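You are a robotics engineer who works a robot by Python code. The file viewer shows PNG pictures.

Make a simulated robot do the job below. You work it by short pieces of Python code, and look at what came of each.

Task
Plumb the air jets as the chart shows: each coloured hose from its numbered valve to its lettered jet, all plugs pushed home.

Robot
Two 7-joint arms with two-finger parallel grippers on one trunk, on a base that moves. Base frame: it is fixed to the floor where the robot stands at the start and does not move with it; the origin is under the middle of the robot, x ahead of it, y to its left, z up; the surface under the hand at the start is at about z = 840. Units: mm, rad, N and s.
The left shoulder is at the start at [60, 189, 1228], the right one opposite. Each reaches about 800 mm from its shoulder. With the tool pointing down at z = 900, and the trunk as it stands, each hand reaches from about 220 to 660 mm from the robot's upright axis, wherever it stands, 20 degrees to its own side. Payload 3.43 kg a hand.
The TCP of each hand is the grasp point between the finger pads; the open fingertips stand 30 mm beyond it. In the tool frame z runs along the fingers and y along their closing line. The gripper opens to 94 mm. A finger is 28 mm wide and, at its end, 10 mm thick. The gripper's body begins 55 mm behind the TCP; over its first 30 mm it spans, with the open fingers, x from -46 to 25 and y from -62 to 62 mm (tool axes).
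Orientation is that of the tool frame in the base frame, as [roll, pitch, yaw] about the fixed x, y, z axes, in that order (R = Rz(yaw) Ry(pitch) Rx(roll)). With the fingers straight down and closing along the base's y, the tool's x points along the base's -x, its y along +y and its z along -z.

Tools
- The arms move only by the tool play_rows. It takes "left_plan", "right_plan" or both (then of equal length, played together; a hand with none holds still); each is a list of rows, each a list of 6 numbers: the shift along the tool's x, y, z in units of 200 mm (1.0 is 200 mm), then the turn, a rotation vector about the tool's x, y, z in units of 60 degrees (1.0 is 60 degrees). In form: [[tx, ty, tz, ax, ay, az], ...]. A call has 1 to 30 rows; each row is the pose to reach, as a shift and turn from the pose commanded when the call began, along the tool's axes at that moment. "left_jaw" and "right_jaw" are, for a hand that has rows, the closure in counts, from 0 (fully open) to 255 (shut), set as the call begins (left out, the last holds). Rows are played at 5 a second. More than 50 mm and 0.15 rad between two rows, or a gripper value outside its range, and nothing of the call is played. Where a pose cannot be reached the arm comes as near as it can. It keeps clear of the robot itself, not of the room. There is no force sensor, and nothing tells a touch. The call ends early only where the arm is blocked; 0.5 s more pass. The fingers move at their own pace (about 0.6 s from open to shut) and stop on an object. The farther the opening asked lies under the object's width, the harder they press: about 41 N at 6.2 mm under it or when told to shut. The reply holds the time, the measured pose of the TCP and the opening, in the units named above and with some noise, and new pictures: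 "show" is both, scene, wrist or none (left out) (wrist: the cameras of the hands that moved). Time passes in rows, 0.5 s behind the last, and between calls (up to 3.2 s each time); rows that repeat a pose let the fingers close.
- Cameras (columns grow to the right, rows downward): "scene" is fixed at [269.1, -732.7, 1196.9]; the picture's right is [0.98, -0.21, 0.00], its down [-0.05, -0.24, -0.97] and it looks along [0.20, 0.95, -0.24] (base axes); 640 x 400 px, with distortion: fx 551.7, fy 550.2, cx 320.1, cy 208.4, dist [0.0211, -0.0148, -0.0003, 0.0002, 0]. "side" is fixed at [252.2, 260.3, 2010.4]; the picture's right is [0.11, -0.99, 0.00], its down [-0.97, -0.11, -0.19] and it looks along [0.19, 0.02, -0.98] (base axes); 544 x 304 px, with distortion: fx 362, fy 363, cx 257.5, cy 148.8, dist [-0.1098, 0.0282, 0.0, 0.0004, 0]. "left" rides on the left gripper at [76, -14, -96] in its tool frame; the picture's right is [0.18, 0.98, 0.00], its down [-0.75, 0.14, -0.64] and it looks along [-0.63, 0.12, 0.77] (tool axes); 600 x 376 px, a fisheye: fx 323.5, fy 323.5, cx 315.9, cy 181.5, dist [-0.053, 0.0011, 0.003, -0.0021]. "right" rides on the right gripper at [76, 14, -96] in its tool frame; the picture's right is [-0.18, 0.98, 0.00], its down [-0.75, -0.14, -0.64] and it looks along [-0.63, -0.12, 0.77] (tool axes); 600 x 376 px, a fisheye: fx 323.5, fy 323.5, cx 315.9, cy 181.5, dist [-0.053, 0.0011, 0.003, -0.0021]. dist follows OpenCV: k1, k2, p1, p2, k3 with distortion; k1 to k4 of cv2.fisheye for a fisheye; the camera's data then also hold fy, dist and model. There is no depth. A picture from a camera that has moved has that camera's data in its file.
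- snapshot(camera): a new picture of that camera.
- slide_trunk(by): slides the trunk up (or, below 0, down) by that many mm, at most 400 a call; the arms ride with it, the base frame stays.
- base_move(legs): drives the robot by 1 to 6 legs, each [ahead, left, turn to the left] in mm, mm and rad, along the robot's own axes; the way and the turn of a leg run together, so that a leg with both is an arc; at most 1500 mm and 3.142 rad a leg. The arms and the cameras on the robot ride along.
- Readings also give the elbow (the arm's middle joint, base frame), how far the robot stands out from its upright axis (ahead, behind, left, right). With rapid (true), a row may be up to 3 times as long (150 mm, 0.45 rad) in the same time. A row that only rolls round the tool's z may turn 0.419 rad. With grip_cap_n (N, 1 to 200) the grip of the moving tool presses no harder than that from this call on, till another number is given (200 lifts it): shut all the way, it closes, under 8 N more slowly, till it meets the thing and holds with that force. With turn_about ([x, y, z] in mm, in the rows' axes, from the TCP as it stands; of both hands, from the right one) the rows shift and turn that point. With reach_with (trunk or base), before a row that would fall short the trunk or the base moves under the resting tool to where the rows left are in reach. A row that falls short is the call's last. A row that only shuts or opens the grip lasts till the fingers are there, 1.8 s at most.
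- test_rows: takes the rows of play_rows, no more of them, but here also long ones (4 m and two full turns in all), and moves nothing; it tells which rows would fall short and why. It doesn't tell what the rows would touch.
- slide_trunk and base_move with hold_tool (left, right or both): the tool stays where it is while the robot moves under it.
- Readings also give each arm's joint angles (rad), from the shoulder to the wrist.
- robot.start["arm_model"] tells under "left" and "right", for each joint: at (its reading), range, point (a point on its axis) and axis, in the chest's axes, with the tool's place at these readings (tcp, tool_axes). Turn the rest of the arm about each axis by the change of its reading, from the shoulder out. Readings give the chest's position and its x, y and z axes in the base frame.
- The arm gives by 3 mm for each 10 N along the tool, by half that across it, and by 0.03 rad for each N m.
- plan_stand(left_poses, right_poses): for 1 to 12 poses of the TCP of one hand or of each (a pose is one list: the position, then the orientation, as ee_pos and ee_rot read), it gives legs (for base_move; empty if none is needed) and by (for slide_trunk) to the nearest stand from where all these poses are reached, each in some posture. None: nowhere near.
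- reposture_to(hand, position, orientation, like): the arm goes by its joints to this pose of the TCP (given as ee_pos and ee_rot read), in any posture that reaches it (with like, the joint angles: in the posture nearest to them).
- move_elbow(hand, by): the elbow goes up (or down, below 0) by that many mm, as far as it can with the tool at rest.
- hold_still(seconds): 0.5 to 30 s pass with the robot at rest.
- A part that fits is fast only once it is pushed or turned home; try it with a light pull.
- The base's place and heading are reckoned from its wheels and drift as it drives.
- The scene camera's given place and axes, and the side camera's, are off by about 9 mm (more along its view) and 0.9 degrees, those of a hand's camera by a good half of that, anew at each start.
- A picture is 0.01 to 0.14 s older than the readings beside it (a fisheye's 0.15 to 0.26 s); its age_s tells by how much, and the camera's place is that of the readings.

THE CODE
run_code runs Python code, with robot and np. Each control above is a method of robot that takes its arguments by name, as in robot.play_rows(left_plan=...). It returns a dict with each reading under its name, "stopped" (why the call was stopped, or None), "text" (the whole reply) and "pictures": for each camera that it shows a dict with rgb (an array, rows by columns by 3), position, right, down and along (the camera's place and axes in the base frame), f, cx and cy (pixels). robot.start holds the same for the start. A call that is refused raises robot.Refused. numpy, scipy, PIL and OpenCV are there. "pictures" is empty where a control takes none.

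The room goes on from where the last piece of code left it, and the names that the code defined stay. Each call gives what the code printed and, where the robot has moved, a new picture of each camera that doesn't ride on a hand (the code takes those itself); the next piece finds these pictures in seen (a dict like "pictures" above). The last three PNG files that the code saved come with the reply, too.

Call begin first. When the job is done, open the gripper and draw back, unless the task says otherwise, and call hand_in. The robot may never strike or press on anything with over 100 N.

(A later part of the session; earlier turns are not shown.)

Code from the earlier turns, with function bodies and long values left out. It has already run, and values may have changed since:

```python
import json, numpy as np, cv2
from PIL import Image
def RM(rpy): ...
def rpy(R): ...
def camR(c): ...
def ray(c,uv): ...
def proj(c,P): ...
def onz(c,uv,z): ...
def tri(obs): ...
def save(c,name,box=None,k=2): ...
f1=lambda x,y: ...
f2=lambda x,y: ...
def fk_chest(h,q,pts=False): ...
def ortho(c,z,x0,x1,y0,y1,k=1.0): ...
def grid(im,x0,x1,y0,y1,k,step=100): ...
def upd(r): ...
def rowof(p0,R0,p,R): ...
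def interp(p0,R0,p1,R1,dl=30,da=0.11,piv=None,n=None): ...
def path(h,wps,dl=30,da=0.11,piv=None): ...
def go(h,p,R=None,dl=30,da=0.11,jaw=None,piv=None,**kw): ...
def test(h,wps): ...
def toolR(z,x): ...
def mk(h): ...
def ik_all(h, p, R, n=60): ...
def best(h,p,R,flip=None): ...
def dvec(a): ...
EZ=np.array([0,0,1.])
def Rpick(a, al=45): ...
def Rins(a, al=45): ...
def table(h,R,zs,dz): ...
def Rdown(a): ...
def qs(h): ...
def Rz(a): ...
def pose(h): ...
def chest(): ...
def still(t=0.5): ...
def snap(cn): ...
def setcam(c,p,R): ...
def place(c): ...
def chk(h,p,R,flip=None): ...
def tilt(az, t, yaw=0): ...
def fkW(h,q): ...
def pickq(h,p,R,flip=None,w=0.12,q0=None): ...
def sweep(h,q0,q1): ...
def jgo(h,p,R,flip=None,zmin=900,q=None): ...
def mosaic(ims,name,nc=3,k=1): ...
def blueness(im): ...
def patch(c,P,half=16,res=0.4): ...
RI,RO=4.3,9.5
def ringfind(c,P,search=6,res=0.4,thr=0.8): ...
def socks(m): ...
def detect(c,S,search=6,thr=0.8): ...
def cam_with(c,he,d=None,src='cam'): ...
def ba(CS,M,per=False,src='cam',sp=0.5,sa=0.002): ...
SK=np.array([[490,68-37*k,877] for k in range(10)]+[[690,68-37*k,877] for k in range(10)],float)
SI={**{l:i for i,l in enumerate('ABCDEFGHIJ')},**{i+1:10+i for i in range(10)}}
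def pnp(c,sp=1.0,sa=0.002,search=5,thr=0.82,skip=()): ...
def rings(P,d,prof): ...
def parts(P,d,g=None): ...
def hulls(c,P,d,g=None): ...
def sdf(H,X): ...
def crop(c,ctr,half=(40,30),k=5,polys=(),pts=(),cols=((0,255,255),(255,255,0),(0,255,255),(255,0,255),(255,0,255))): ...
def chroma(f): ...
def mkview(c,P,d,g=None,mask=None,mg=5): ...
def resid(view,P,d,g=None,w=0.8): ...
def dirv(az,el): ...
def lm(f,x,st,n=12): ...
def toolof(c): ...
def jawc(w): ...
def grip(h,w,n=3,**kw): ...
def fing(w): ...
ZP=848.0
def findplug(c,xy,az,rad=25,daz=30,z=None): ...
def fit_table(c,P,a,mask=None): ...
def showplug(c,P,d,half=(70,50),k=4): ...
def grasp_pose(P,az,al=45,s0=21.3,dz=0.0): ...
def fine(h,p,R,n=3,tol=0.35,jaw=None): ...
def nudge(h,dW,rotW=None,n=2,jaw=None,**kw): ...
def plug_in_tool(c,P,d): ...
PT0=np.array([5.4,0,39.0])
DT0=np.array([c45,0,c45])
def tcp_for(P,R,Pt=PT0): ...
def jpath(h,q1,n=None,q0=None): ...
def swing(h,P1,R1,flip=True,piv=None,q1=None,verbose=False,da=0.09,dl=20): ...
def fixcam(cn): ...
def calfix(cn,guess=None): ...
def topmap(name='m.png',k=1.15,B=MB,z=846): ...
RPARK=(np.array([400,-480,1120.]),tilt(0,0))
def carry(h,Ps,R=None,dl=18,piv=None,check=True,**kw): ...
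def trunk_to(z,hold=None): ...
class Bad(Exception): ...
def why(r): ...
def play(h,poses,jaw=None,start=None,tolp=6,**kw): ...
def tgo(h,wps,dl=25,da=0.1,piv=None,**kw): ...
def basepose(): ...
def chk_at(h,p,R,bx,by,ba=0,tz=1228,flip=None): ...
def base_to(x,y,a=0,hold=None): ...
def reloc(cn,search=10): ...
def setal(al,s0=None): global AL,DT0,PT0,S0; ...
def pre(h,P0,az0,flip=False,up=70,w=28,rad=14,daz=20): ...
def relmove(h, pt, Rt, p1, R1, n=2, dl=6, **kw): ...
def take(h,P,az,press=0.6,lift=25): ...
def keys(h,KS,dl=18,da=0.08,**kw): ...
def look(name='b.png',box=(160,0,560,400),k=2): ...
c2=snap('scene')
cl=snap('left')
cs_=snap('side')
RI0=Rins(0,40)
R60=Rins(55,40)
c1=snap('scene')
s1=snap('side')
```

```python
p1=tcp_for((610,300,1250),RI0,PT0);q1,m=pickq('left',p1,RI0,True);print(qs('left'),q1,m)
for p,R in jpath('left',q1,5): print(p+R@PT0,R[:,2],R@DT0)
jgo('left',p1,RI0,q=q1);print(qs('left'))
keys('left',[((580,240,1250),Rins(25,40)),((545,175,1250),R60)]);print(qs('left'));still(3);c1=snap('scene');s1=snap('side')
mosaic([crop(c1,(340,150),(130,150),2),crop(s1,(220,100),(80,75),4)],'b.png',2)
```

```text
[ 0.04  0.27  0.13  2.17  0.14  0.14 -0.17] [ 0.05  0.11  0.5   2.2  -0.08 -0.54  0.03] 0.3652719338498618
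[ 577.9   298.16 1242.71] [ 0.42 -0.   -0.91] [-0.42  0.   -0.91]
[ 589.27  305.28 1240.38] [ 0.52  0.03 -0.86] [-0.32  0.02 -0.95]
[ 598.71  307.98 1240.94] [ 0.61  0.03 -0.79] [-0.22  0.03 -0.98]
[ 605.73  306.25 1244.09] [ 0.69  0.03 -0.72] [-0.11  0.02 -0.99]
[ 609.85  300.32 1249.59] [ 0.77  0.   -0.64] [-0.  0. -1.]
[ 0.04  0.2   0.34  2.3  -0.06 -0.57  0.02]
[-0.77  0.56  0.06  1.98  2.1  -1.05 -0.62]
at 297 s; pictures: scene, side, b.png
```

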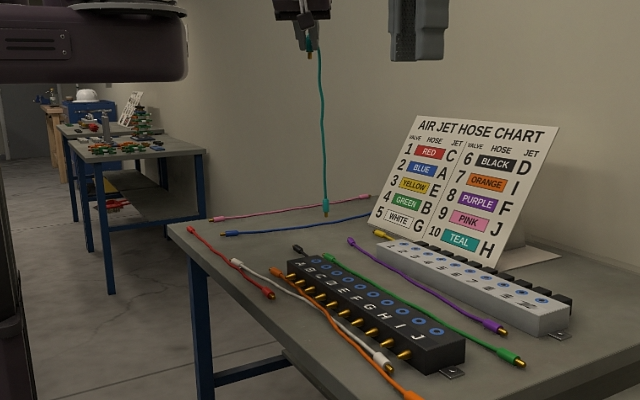

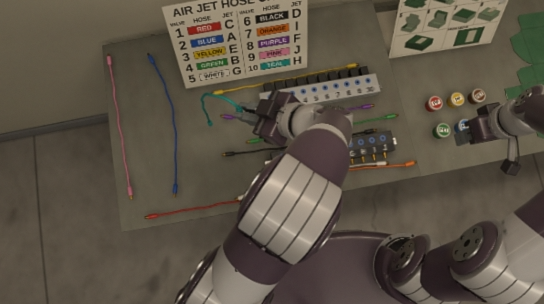

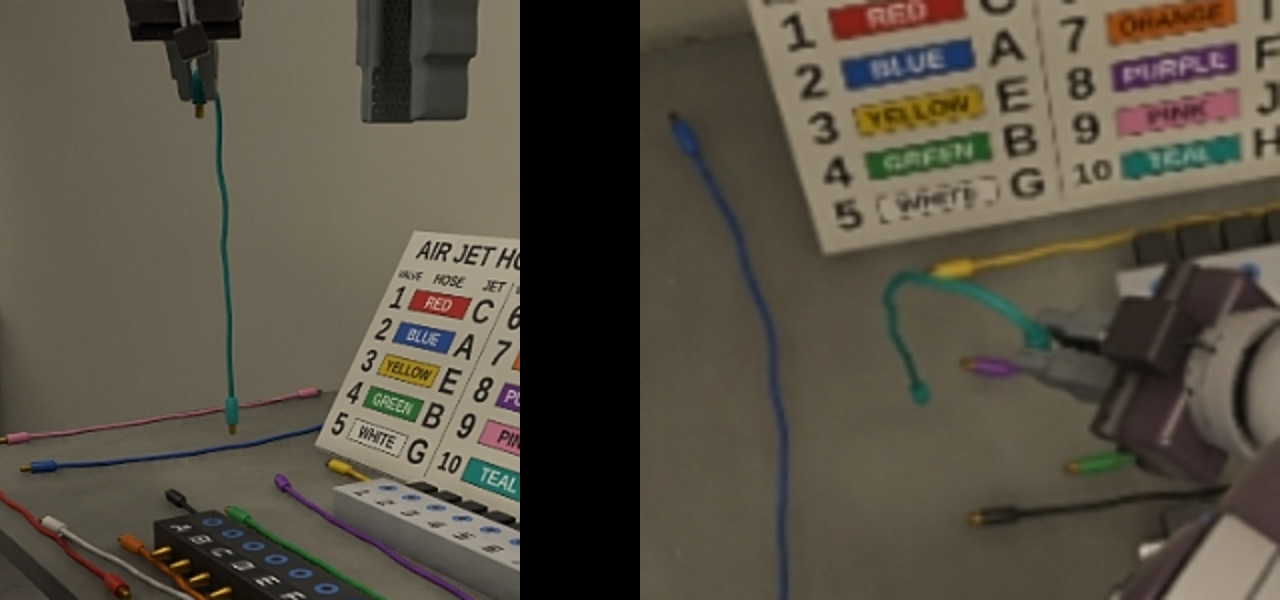

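```python
def uncrop(ctr,half,k,x,y): return np.array([int(ctr[0])-half[0],int(ctr[1])-half[1]])+(np.array([x,y])+.5)/k-.5
T2,e=tri([(c1,uncrop((340,150),(130,150),2,232,434)),(s1,uncrop((220,100),(80,75),4,922-640,402))]);print(T2,e)
off=T2-np.array([545,175,1250]);print(off)
P1=np.array([608,275,840])-off;print(P1)
keys('left',[(P1+[0,0,25],R60),(P1+[0,-10,-8],R60),(P1+[20,-75,-35],R60),((590,20,1085),Rins(45,40))],dl=12);print(qs('left'));c2=snap('scene')
trunk_to(1250,'left')
keys('left',[((590,-100,990),Rins(25,40)),((540,-170,950),Rins(10,40)),((490,-191,930),RI0)],dl=14);print(qs('left'));still(1)
topmap();mosaic([crop(c,(380,230),(130,130),3) for c in(c2,snap('scene'))],'b.png',2)
```

```text
[626.05 272.74 896.59] [array([-0.3,  0.1]), array([ 0.1, -0.2])]
[  81.05   97.74 -353.41]
[ 526.95  177.26 1193.41]
[-0.93  1.24  0.03  1.29  2.1  -1.08 -0.65]
Traceback (most recent call last):
  File "code44", line 8, in <module>
    keys('left',[((590,-100,990),Rins(25,40)),((540,-170,950),Rins(10,40)),((490,-191,930),RI0)],dl=14);print(qs('left'));still(1)
    ~~~~^^^^^^^^^^^^^^^^^^^^^^^^^^^^^^^^^^^^^^^^^^^^^^^^^^^^^^^^^^^^^^^^^^^^^^^^^^^^^^^^^^^^^^^^^^^^^^^
  File "code38", line 3, in keys
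    wp=[(np.array(P,float)-R@PT0,R) for P,R in KS];return tgo(h,wp,dl,da,PT0,**kw)
                                                          ~~~^^^^^^^^^^^^^^^^^^^^^
  File "code33", line 16, in tgo
    if 'every' not in t: raise Bad(t)
                         ^^^^^^^^^^^^
Bad: left hand would fall short: row 3 (row 3: the arm would meet the other arm; short by 16.0 mm and 0.052 rad; the last pose is in reach with the trunk moved by -100.0 mm; with reach_with the robot looks for a place from which the rows are in reach)
at 305 s; pictures: scene, side
```

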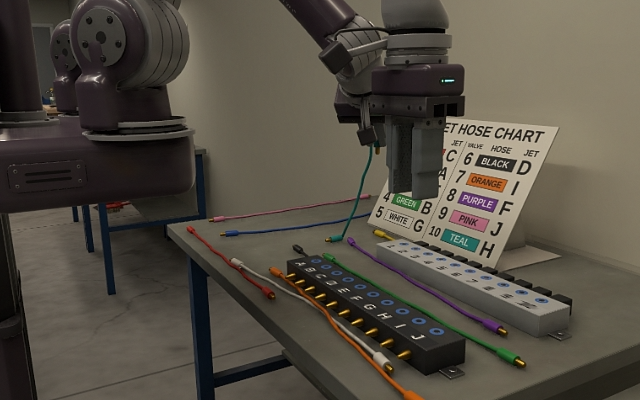

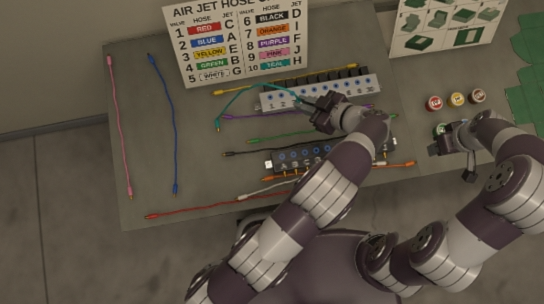

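```python
base_to(104,-70,0,'left');print(qs('left'),pose('left')[0])
keys('left',[((575,-100,990),Rins(25,40)),((530,-170,950),Rins(10,40)),((490,-191,930),RI0)],dl=14);print(qs('left'));still(1)
c=reloc('left')
topmap();mosaic([crop(snap('scene'),(380,260),(130,100),3),c],'b.png',2,1.1)
```

```text
base [100.51 -62.99  -0.  ] 
[-0.64  0.6   0.16  1.92  1.81 -0.9  -0.59] [ 572.89    8.34 1113.88]
[-1.13  0.89  0.4   1.74  1.22 -0.83 -0.13]
reloc n 5 rms 0.02 shift [-0.05 -0.04  0.7 ] yaw -0.0012
at 317 s; pictures: scene, side, m.png, b.png
```

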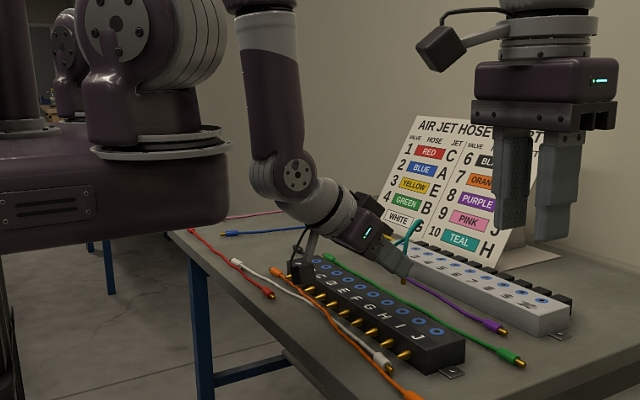

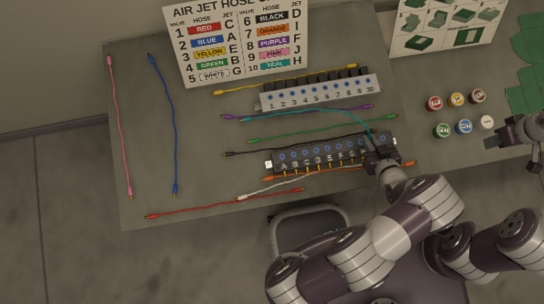

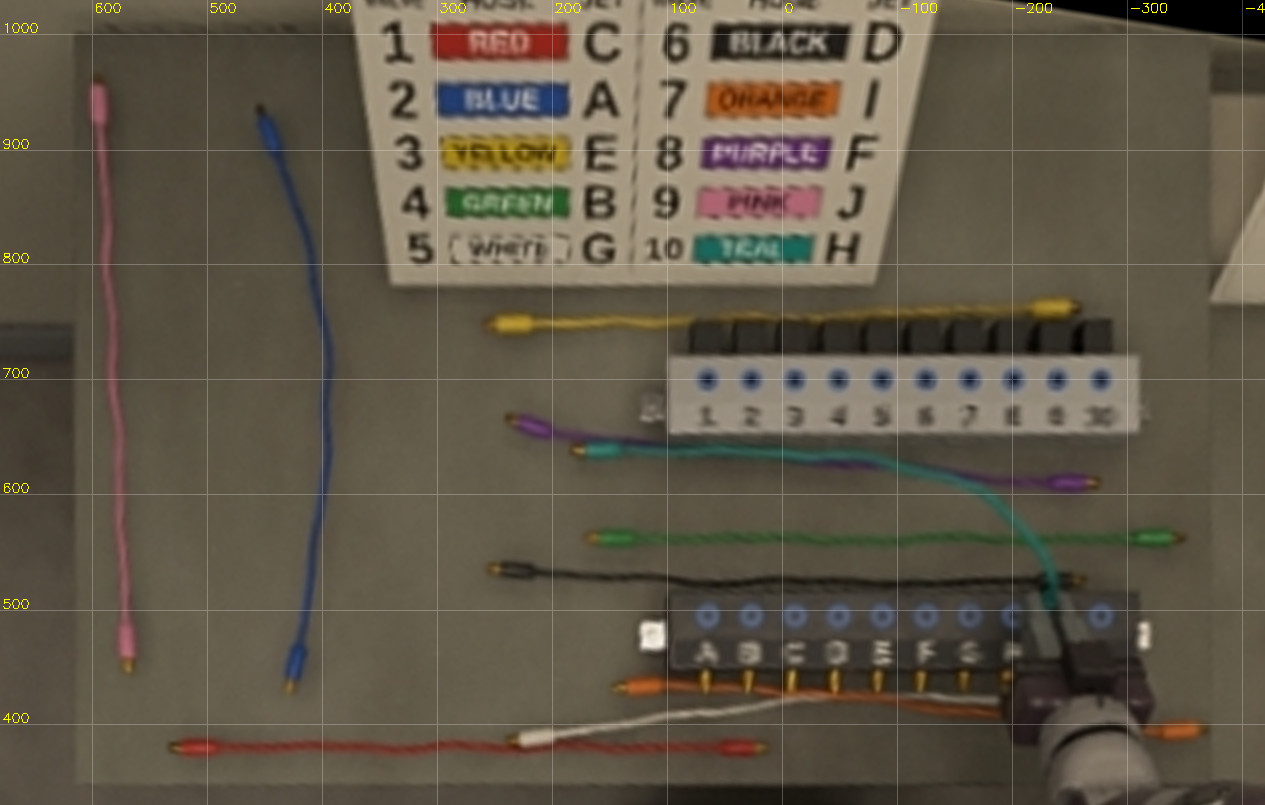

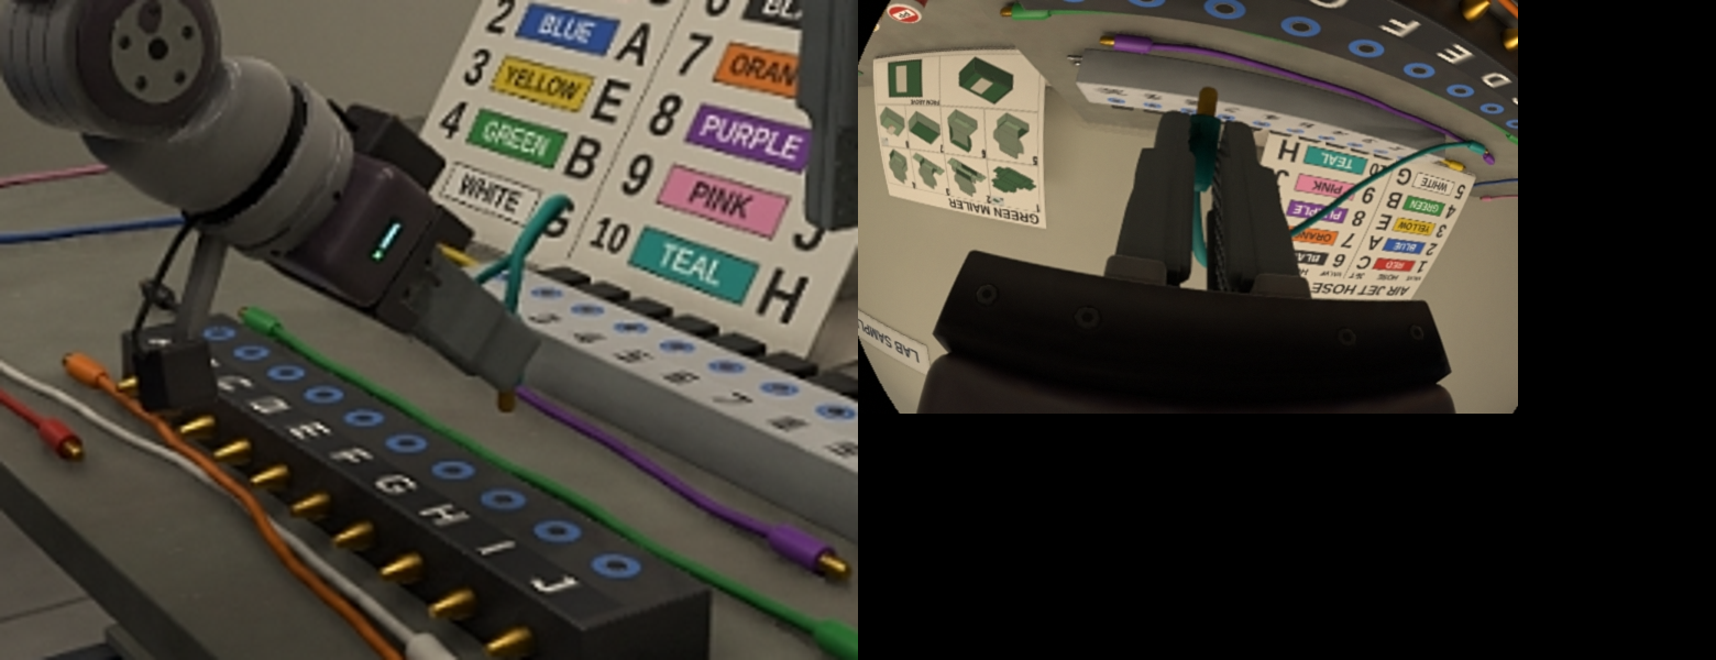

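```python
grip('right',94,1)
Rob=tilt(90,33)
jgo('right',(520,-370,1020),Rob);tgo('right',[((520,-300,955),Rob)]);print(qs('right'))
keys('left',[((490,-191,899),RI0)],dl=10);still(.8)
def both(h='left'):
    o='right' if h=='left' else 'left';a=snap(h);b=snap(o);pnp(a);pnp(b)
    print('pnp',[(c.get('n'),None if c['d'] is None else c['d'][:3].round(1)) for c in(a,b)]);return a,b
a,b=both();p,R=toolof(a);P=p+R@PT0;d=R@DT0;print(P,d)
S=SK[SI['H']]
mosaic([crop(a,proj(a,P)[0],(70,70),5,hulls(a,P,d),proj(a,S)),crop(b,proj(b,P)[0],(44,44),8,hulls(b,P,d),proj(b,S))],'a.png',2);save(b,'b.png',k=1.5)
```

```text
[ 0.41  0.95  0.2   1.72 -2.29 -0.72  0.38]
pnp [(8, array([-0.9, -0. , -0.1])), (6, array([0. , 0. , 0.9]))]
[ 489.92 -189.1   900.88] [ 0. -0. -1.]
at 324 s; pictures: scene, side, a.png, b.png
```

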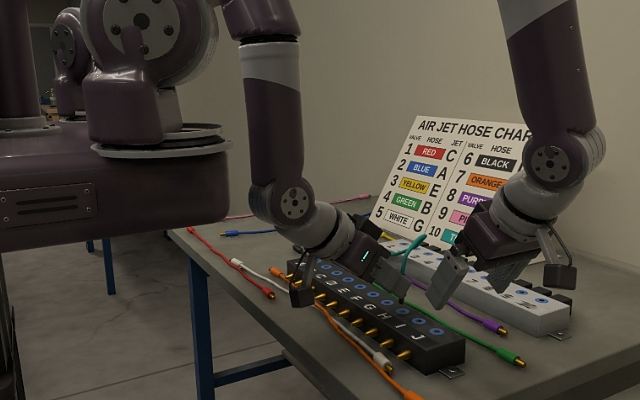

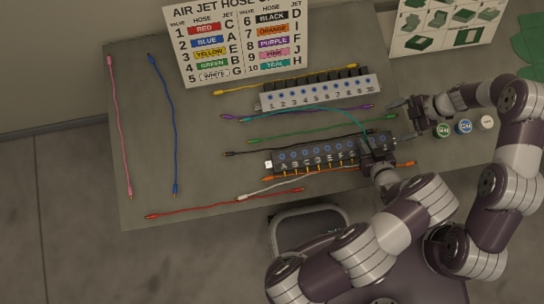

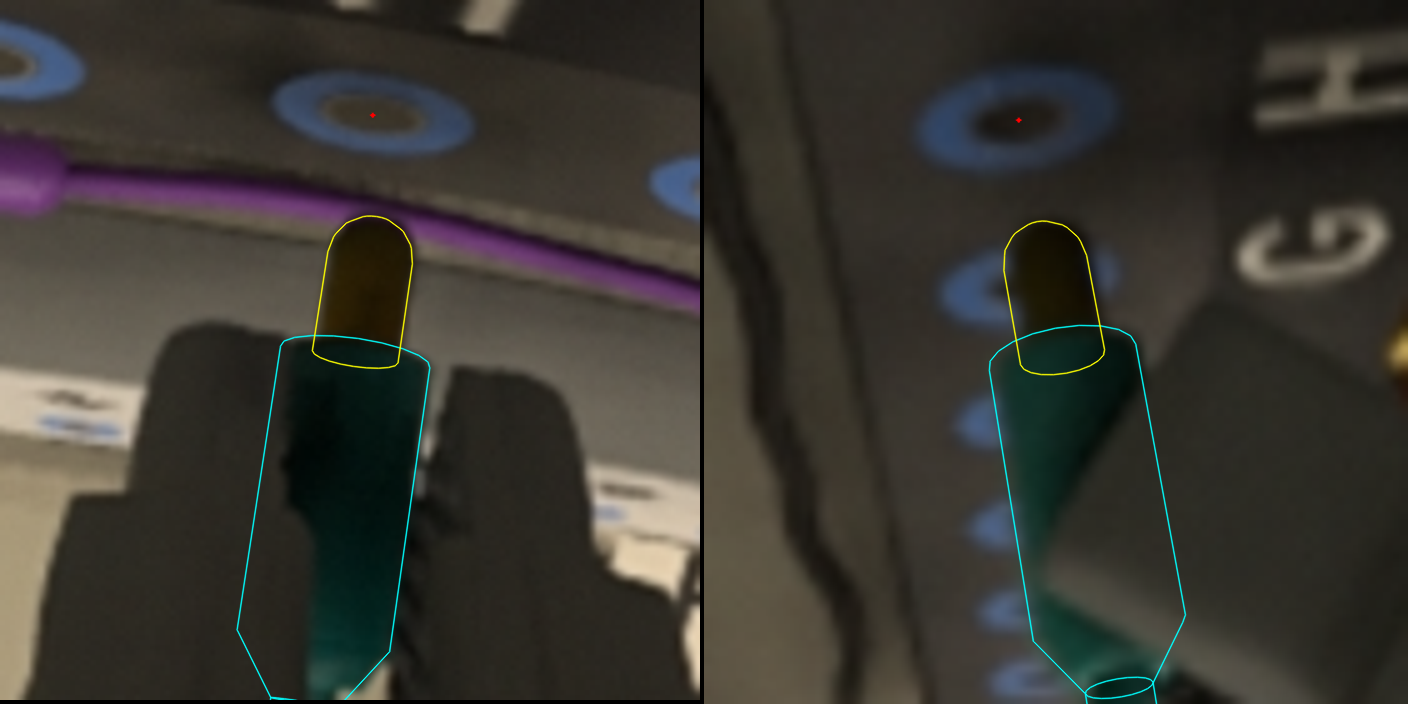

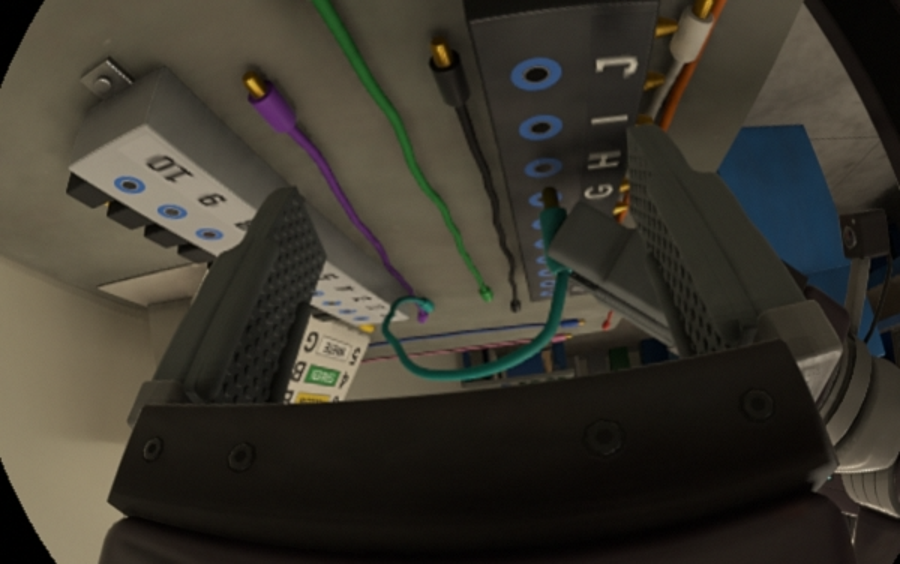

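```python
def meas(h='left',skip=()):
    a=snap(h);pnp(a,skip=skip);p,R=toolof(a);return a,p,R,p+R@PT0
def step(h,S,R1,dz,skip=(),n=2):
    a,p,R,P=meas(h,skip);relmove(h,p,R,S+[0,0,dz]-R1@PT0,R1,n=n,dl=4);a,p,R,P=meas(h,skip)
    print('dz %.1f ->'%dz,P-S,'tilt',(R@DT0)[:2]*57.3,'n',a.get('n'));return a,p,R,P
def pair(S,h='left',name='a.png',obs=True):
    a=snap(h);pnp(a);p,R=toolof(a);P=p+R@PT0;d=R@DT0;ims=[crop(a,proj(a,P)[0]+[0,15],(60,55),5,hulls(a,P,d)[:2],proj(a,S))]
    if obs:
        b=snap('right' if h=='left' else 'left');pnp(b);ims.append(crop(b,proj(b,P)[0]+[0,10],(37,34),8,hulls(b,P,d)[:2],proj(b,S)))
    if name: mosaic(ims,name,2)
    return ims
for dz in(18,16,16): step('left',S,RI0,dz)
i1=pair(S,name=None)
for dz in(12,9): step('left',S,RI0,dz)
mosaic(i1+pair(S,name=None),'a.png',2)
```

```text
dz 18.0 -> [-0.47  0.2  18.68] tilt [0.39 0.23] n 8
dz 16.0 -> [ 1.03 -1.11 14.85] tilt [-0.23 -0.2 ] n 6
dz 16.0 -> [-0.14  0.13 16.16] tilt [0.08 0.28] n 7
dz 12.0 -> [-0.38  0.92 11.81] tilt [-0.2  -0.14] n 5
dz 9.0 -> [ 0.06  0.06 10.17] tilt [ 0.36 -0.22] n 3
at 328 s; pictures: scene, side, a.png
```

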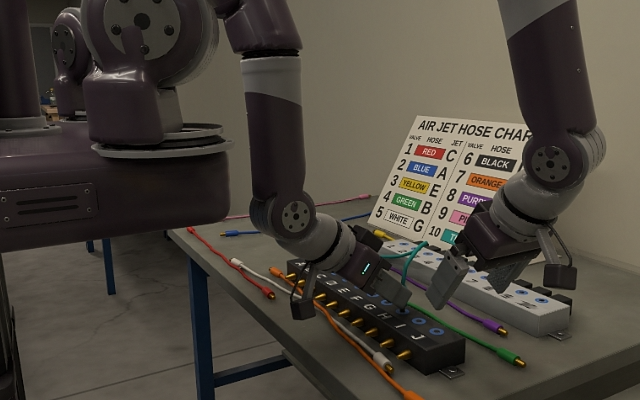

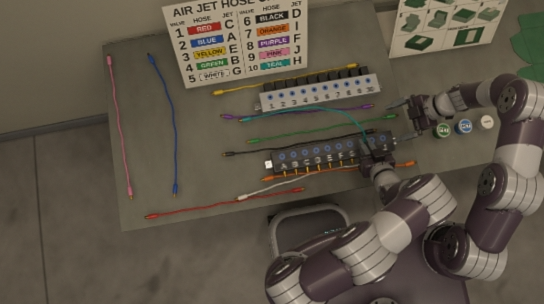

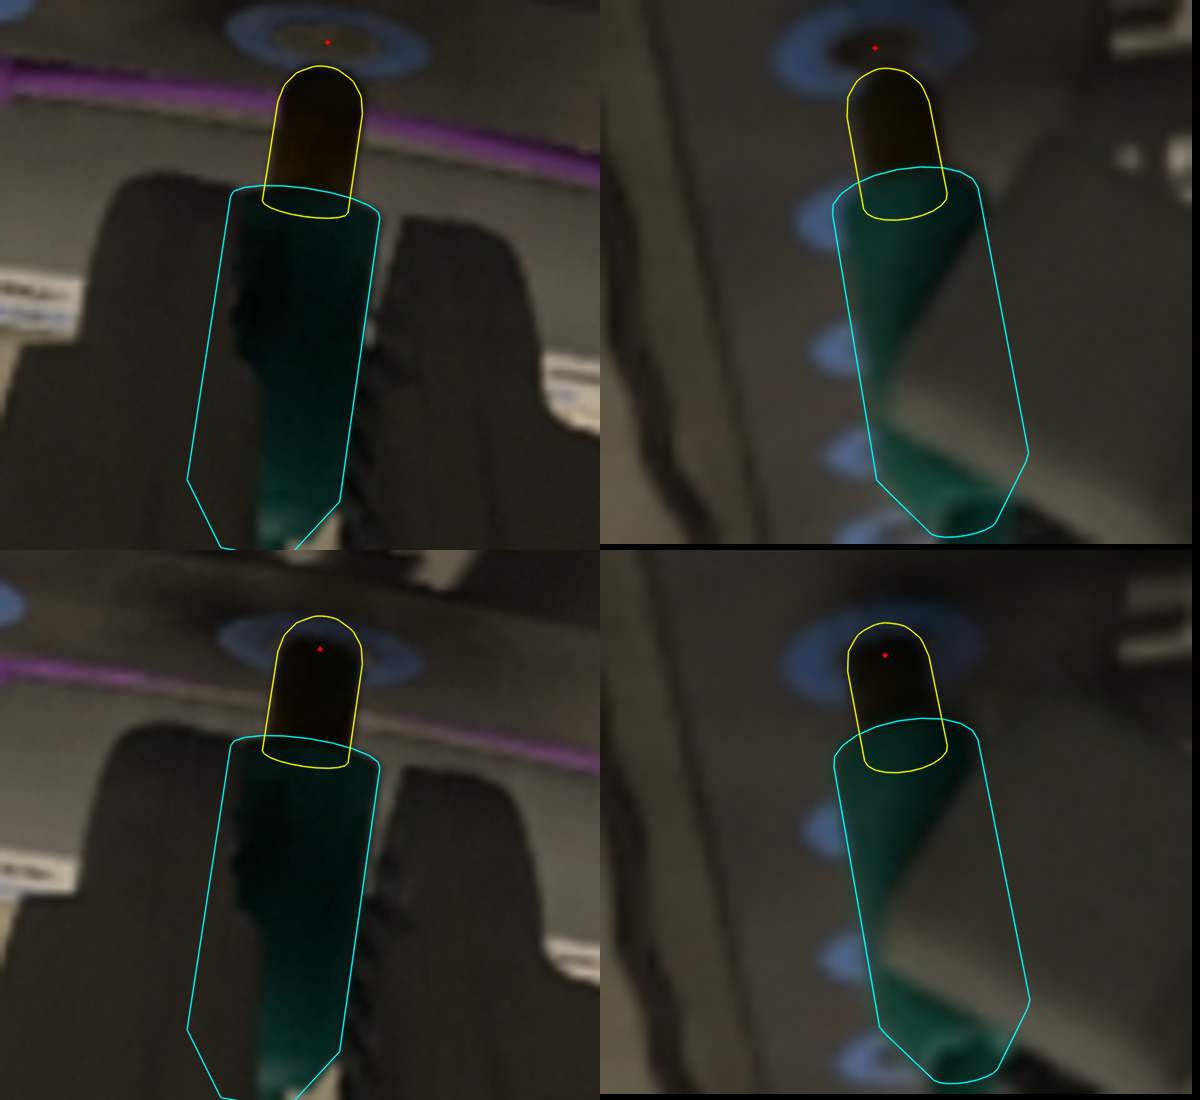

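```python
def ringfind(c,P,search=6,res=0.4,thr=0.8):
    d=P-c['position'];dist=np.linalg.norm(d)
    if d@c['along']<20 or -d[2]/dist<0.12: return None
    im,ok,g=patch(c,P,12+search,res);b=blueness(im)
    gt=np.arange(-12,12+1e-6,res);rr=np.hypot(*np.meshgrid(gt,gt));T=cv2.GaussianBlur(((rr>RI)&(rr<RO)).astype(np.float32),(0,0),2)
    m=cv2.matchTemplate(b,T,cv2.TM_CCOEFF_NORMED);i,j=np.unravel_index(np.argmax(m),m.shape)
    if m[i,j]<thr or i in(0,m.shape[0]-1) or j in(0,m.shape[1]-1): return None
    n=len(gt)
    if not ok[i+4:i+n-4,j+4:j+n-4].all(): return None
    sub=lambda a,b_,c_:0.5*(a-c_)/(a-2*b_+c_)
    di=sub(m[i-1,j],m[i,j],m[i+1,j]);dj=sub(m[i,j-1],m[i,j],m[i,j+1])
    Q=P+np.array([g[0]+12+(i+di)*res,g[0]+12+(j+dj)*res,0])
    return Q,proj(c,Q)[0],m[i,j]
cmd=10.2
for dz in(2,2,2,2,2,2):
    nudge('left',[0,0,-dz]);cmd-=dz;a,p,R,P=meas();pe,Re=pose('left')
    print('cmd %.1f'%cmd,'cam',P-S,'ee',pe+Re@PT0-S,'tilt',(R@DT0)[:2]*57.3,a.get('n'))
pair(S);
```

```text
cmd 8.2 cam [0.93 0.49 7.15] ee [ 0.74 -1.26  7.56] tilt [0.48 0.24] None
cmd 6.2 cam [-0.02 -0.15  6.97] ee [1.78 1.02 5.74] tilt [0.52 0.26] 5
cmd 4.2 cam [ 0.1  -0.19  5.75] ee [-0.08 -0.09  4.89] tilt [0.69 0.27] 5
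cmd 2.2 cam [-0.03 -0.18  4.43] ee [ 0.84 -0.21  3.94] tilt [0.74 0.3 ] 4
cmd 0.2 cam [ 0.8  -1.33  1.2 ] ee [0.58 0.16 1.79] tilt [0.67 0.39] None
cmd -1.8 cam [ 0.03 -0.13  1.14] ee [ 0.88  0.41 -0.71] tilt [0.8  0.24] 4
at 331 s; pictures: scene, side, a.png
```

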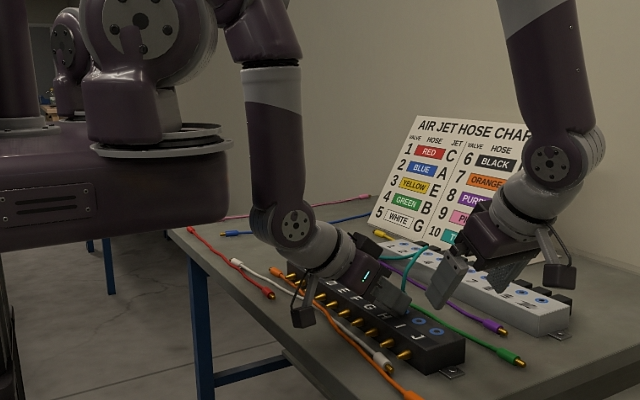

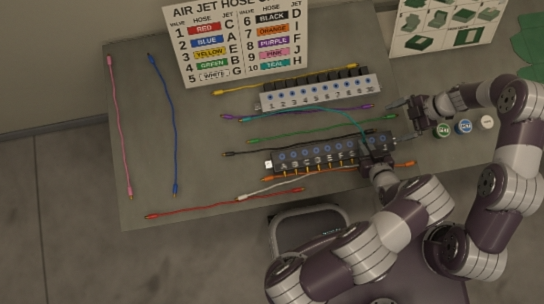

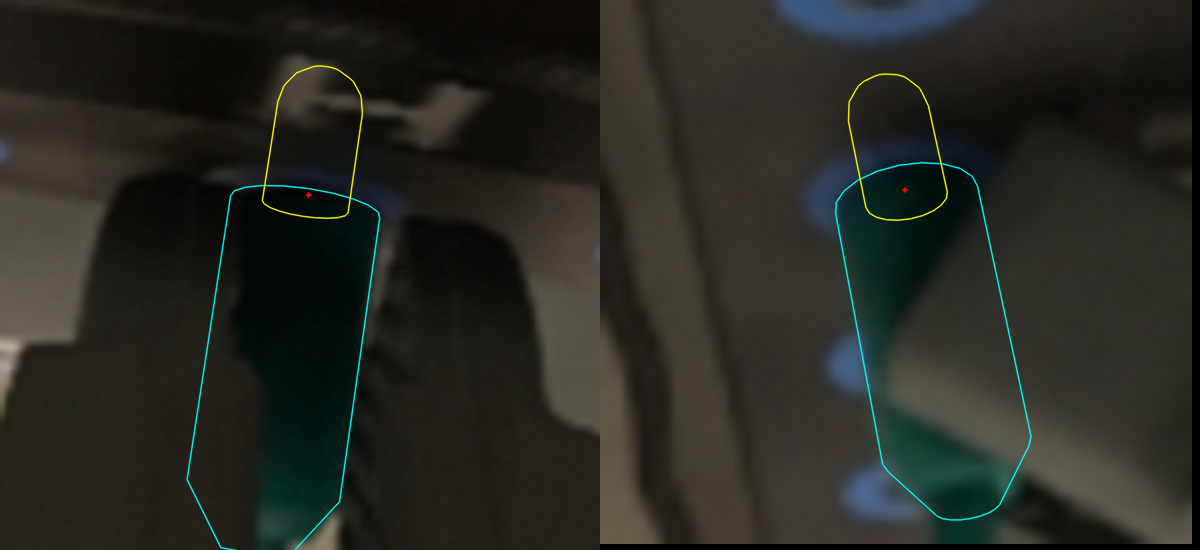

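```python
for dz in(1.5,1.5,1.5):
    nudge('left',[0,0,-dz]);cmd-=dz;a,p,R,P=meas();pe,Re=pose('left')
    print('cmd %.1f'%cmd,'cam',P-S,'ee',pe+Re@PT0-S,'tilt',(R@DT0)[:2]*57.3,a.get('n'))
def bright(im,g=0.6): return (255*(im/255.)**g).astype(np.uint8)
mosaic([bright(i) for i in pair(S,name=None)],'a.png',2)
```

```text
cmd -3.3 cam [ 0.59  0.12 -1.49] ee [ 0.85  0.36 -1.19] tilt [0.82 0.06] None
cmd -4.8 cam [ 0.08 -0.12 -0.36] ee [ 0.84  0.49 -1.14] tilt [0.93 0.02] 4
cmd -6.3 cam [ 0.23 -0.13 -0.39] ee [ 0.45 -0.26 -0.31] tilt [ 1.23 -0.02] 3
at 333 s; pictures: scene, side, a.png
```

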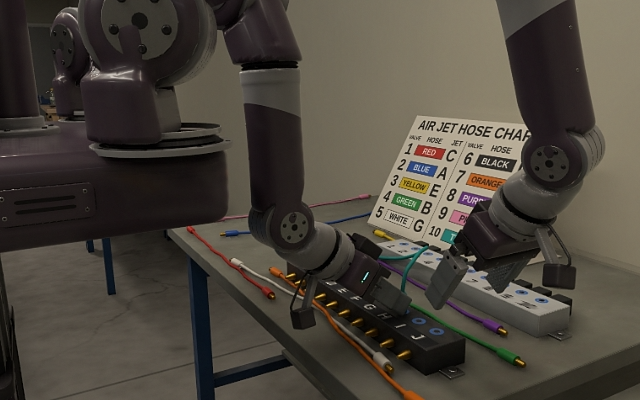

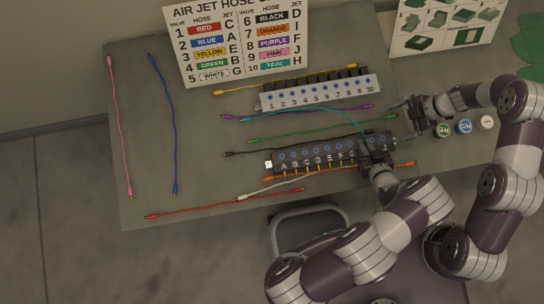

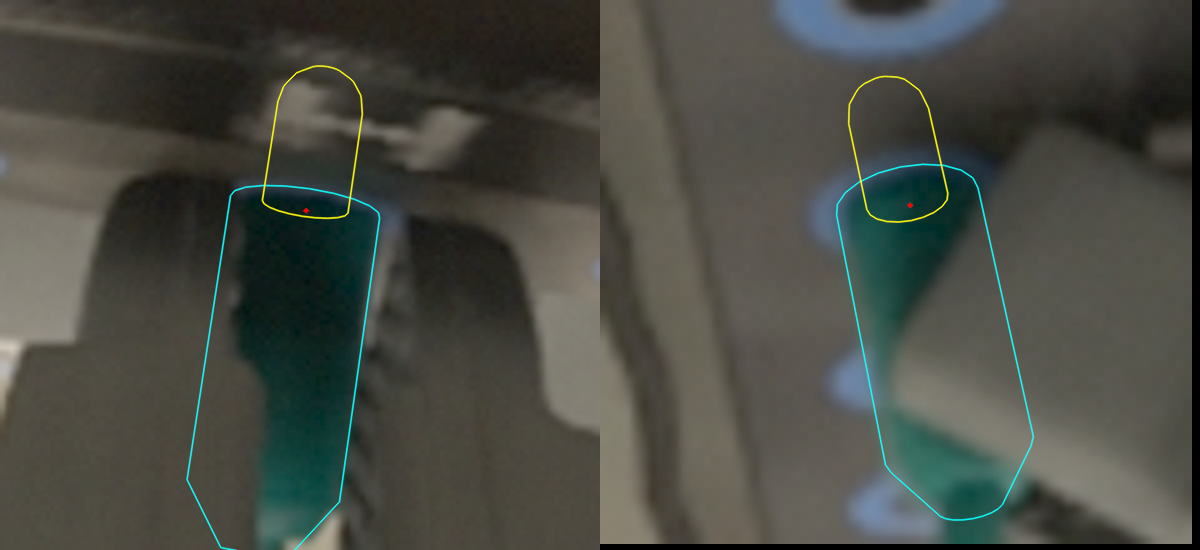

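```python
for dz in(6.3,1.5,1.5,1.5):
    nudge('left',[0,0,dz]);cmd+=dz;a,p,R,P=meas();pe,Re=pose('left')
    print('cmd %.1f'%cmd,'cam',P-S,'ee',pe+Re@PT0-S,'tilt',(R@DT0)[:2]*57.3,a.get('n'))
mosaic([bright(i) for i in pair(S,name=None)],'a.png',2)
```

```text
cmd -0.0 cam [ 0.19 -0.14 -0.39] ee [ 0.56 -0.34 -0.24] tilt [0.33 0.05] 4
cmd 1.5 cam [ 0.2  -0.15 -0.4 ] ee [ 0.99  0.21 -0.64] tilt [0.15 0.1 ] 4
cmd 3.0 cam [ 0.08 -0.08 -0.39] ee [ 0.95  0.3  -0.72] tilt [-0.1  0.1] 5
cmd 4.5 cam [ 0.33 -0.12 -0.34] ee [ 0.72 -1.35  0.15] tilt [-0.32  0.08] 3
at 336 s; pictures: scene, side, a.png
```

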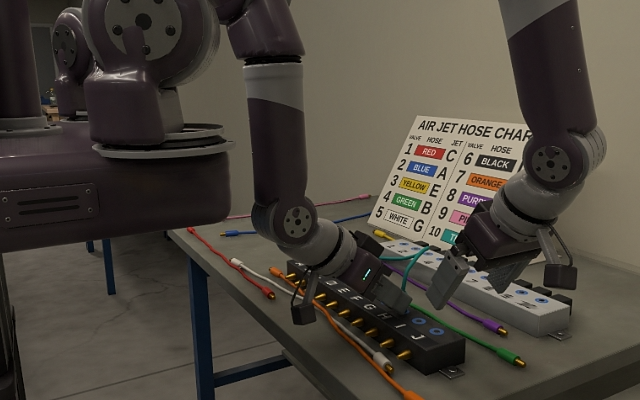

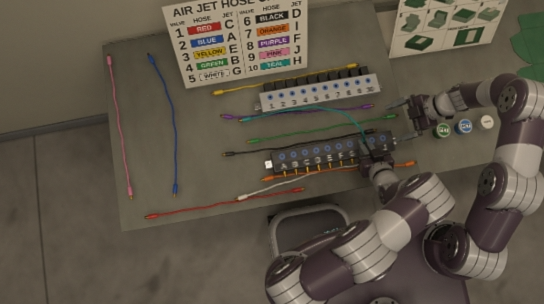

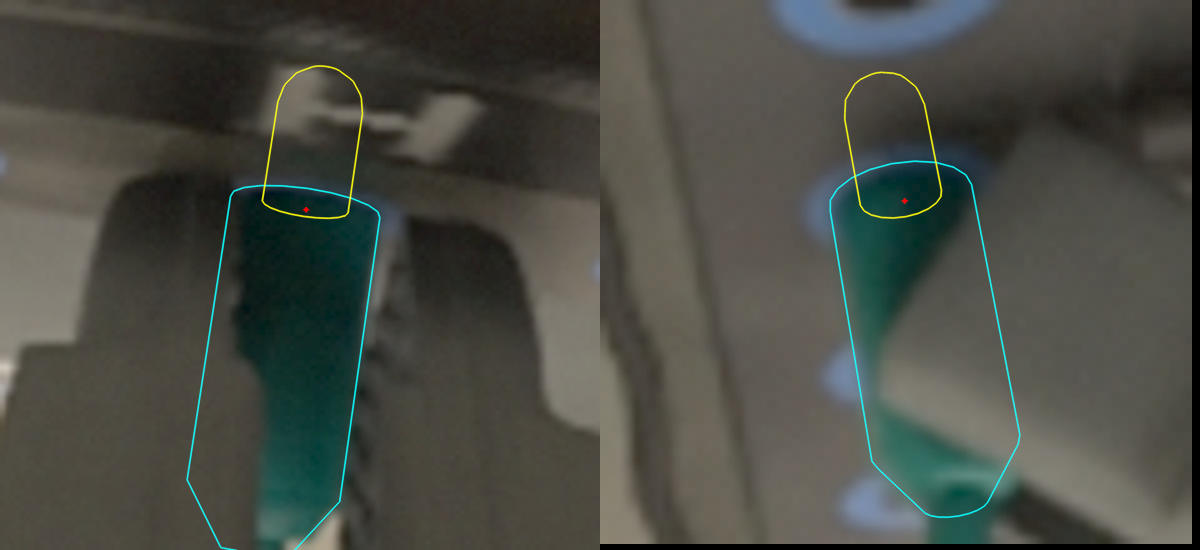

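```python
nudge('left',[0,0,-7]);nudge('left',[0,0,2]);grip('left',21,2)
p,R=pose('left');tgo('left',[(p-R[:,2]*35+[0,0,4],R)],dl=10);still(.5)
def seated(S,cams=('left','right')):
    ims=[]
    for cn in cams:
        c=snap(cn);pnp(c);k=int(np.clip(round(np.linalg.norm(S-c['position'])/30),4,10));hf=(300//k,275//k)
        ims.append(bright(crop(c,proj(c,S+[0,0,12])[0],hf,k,hulls(c,S,-EZ)[:1],proj(c,S))))
    return ims
mosaic(seated(S),'a.png',2)
tgo('left',[(p-R[:,2]*90+[0,0,50],R)]);tgo('right',[((500,-400,1060),Rob)])
topmap()
```

```text
Traceback (most recent call last):
  File "code51", line 3, in <module>
    p,R=pose('left');tgo('left',[(p-R[:,2]*35+[0,0,4],R)],dl=10);still(.5)
                     ~~~^^^^^^^^^^^^^^^^^^^^^^^^^^^^^^^^^^^^^^^^
  File "code33", line 16, in tgo
    if 'every' not in t: raise Bad(t)
                         ^^^^^^^^^^^^
Bad: left hand would fall short: row 1 (row 1: the arm would meet the robot's body; short by 24.0 mm and 0.0 rad; the last pose is in reach with the trunk moved by -150.0 mm; with reach_with the robot looks for a place from which the rows are in reach)
at 338 s; pictures: scene, side
```

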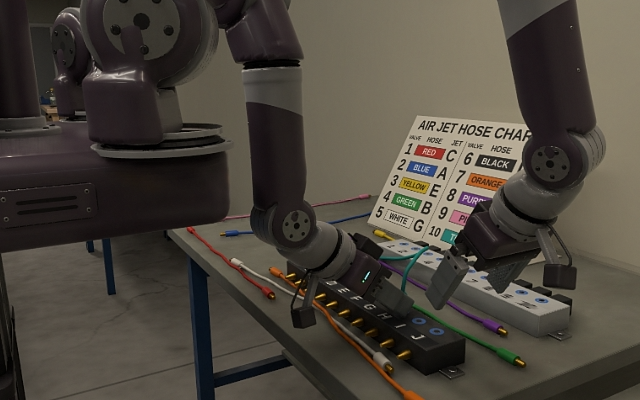

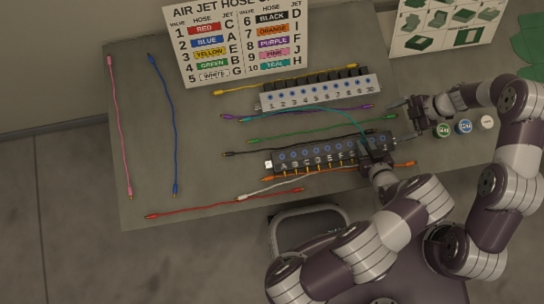

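```python
def seated(S,cams=('left','right')):
    ims=[]
    for cn in cams:
        c=snap(cn);pnp(c);k=int(np.clip(round(np.linalg.norm(S-c['position'])/30),4,10));hf=(300//k,275//k)
        ims.append(bright(crop(c,proj(c,S+[0,0,12])[0],hf,k,hulls(c,S,-EZ)[:1],proj(c,S))))
    return ims
keys('left',[(S+[-10,0,8],Rins(0,43)),(S+[-28,0,25],Rins(0,52))],dl=8);still(.5)
mosaic(seated(S),'a.png',2)
keys('left',[(S+[-60,0,70],Rins(0,65))]);tgo('right',[((500,-400,1060),Rob)])
topmap()
```

```text
at 343 s; pictures: scene, side, a.png, m.png
```

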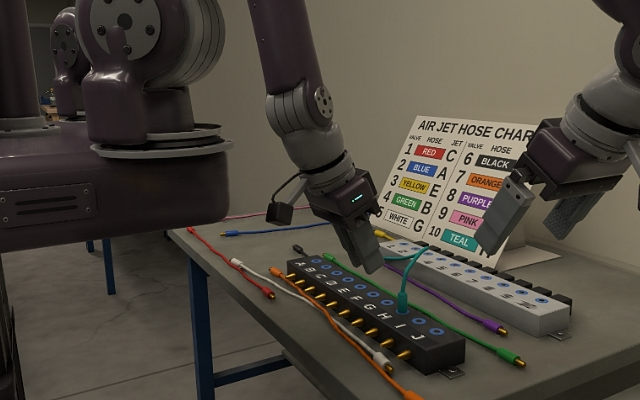

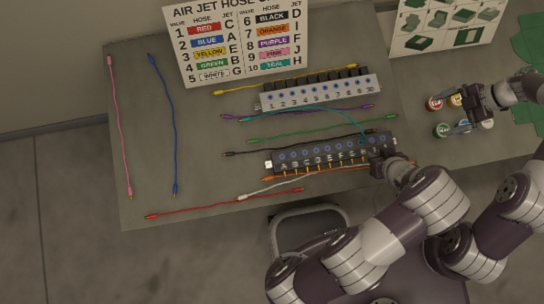

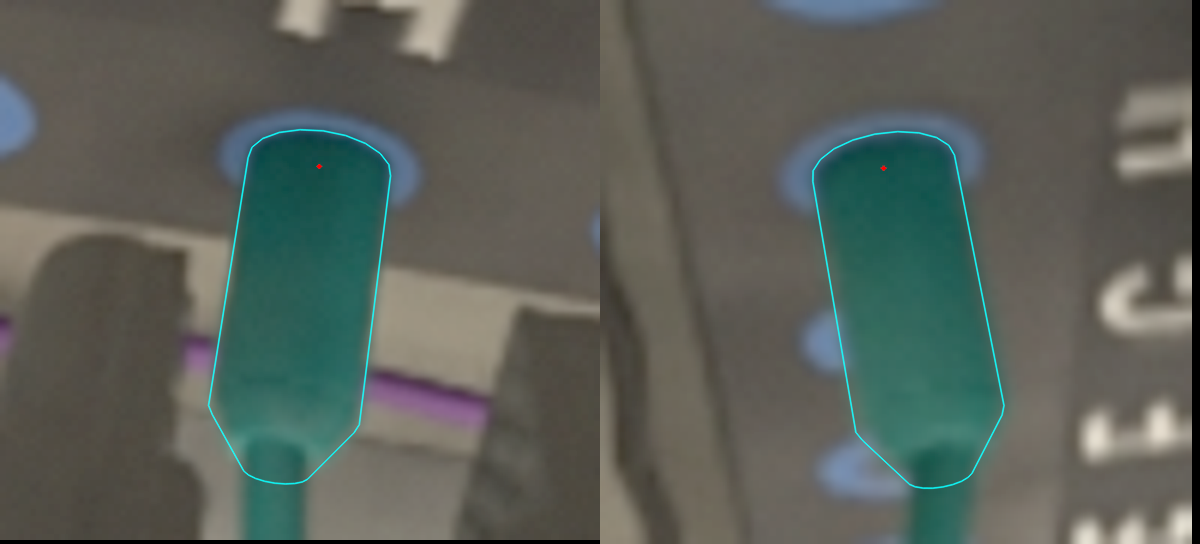

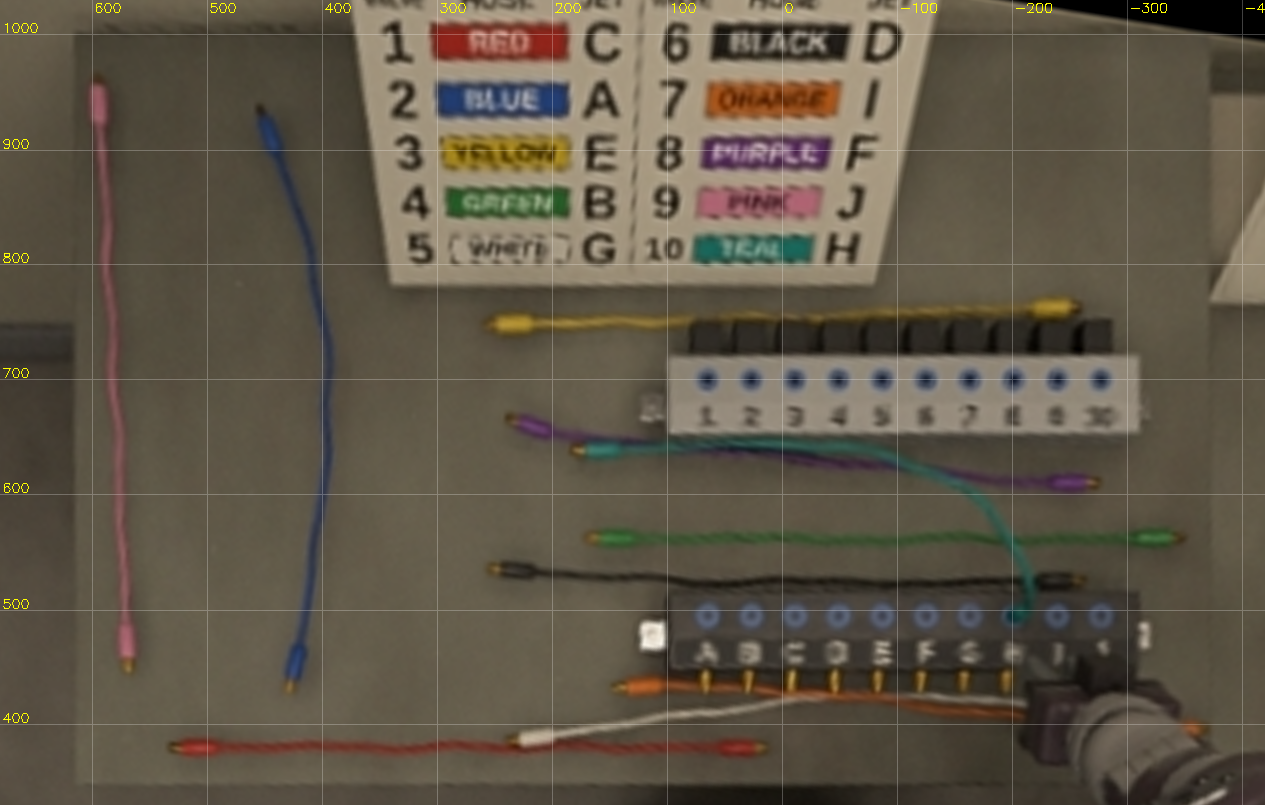

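```python
jgo('right',*RPARK,flip=False)
keys('left',[((430,-160,1040),Rins(0,65))])
grip('left',34,1)
jgo('left',(630,160,990),Rdown(90),flip=False,zmin=940);still(.5);print(qs('left'))
c=snap('left');print(pnp(c))
def omap(c,B,k=3,name='a.png',z=ZP,step=20): Image.fromarray(grid(ortho(c,z,*B,k),*B,k,step)).save(name)
omap(c,(520,740,40,300))
```

```text
[ 0.08  1.04 -0.13  1.61  0.01  0.61 -1.65]
[-0.81  1.28  0.72  0.    0.    0.  ]
at 352 s; pictures: scene, side, a.png
```

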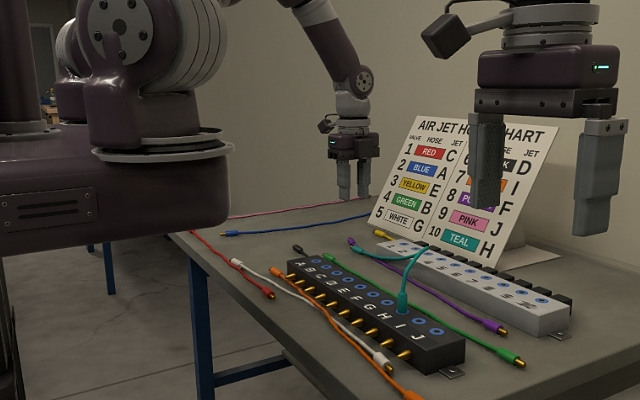

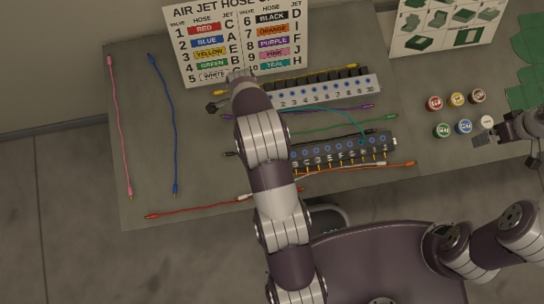

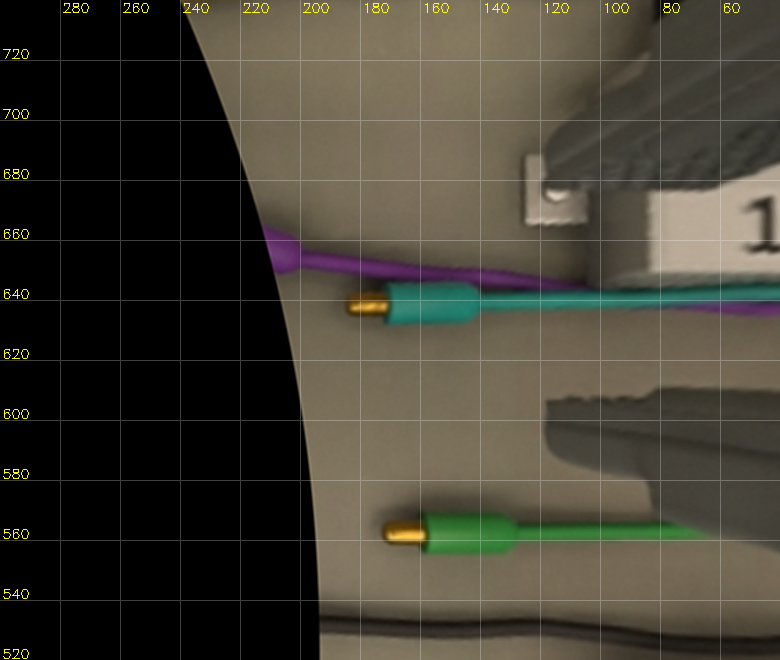

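```python
grip('left',26,1);Rv=Rdown(90)
tgo('left',[((641,158,900),Rv)],dl=18);print(fine('left',np.array([641,158,878.0]),Rv,2,0.5))
tgo('left',[((598,158,878.3),Rv)],dl=6);tgo('left',[((603,158,880),Rv),((603,158,960),Rv)],dl=12);still(.5)
c=snap('left');pnp(c);omap(c,(520,740,40,300),name='b.png')
setal(45)
for by in(-140,-100,-60,0,60):
    pg,Rg=grasp_pose(np.array([605,171,ZP]),90,45);print(by,[round(chk_at('left',pg,Rg,104,by,0,1228,f)[1],2) for f in(False,True)],[[round(chk_at('left',tcp_for(SK[19],Rins(a),PT0),Rins(a),104,by,0,1228,f)[1],2) for f in(False,True)] for a in(-90,-70,-50)])
```

```text
[ 0.7   0.52 -0.12]
-140 [np.float64(0.08), np.float64(0.56)] [[np.float64(0.02), np.float64(0.55)], [np.float64(0.37), np.float64(0.8)], [np.float64(0.61), np.float64(1.02)]]
-100 [np.float64(0.01), np.float64(0.53)] [[np.float64(0.03), np.float64(0.48)], [np.float64(0.41), np.float64(0.69)], [np.float64(0.66), np.float64(0.9)]]
-60 [np.float64(-0.01), np.float64(0.5)] [[-9, -9], [np.float64(0.44), np.float64(0.64)], [np.float64(0.72), np.float64(0.8)]]
0 [np.float64(-0.1), np.float64(0.5)] [[-9, -9], [np.float64(0.41), np.float64(0.41)], [np.float64(0.6), np.float64(0.6)]]
60 [np.float64(-0.26), np.float64(0.43)] [[-9, -9], [-9, -9], [np.float64(0.39), np.float64(0.07)]]
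at 360 s; pictures: scene, side, b.png
```

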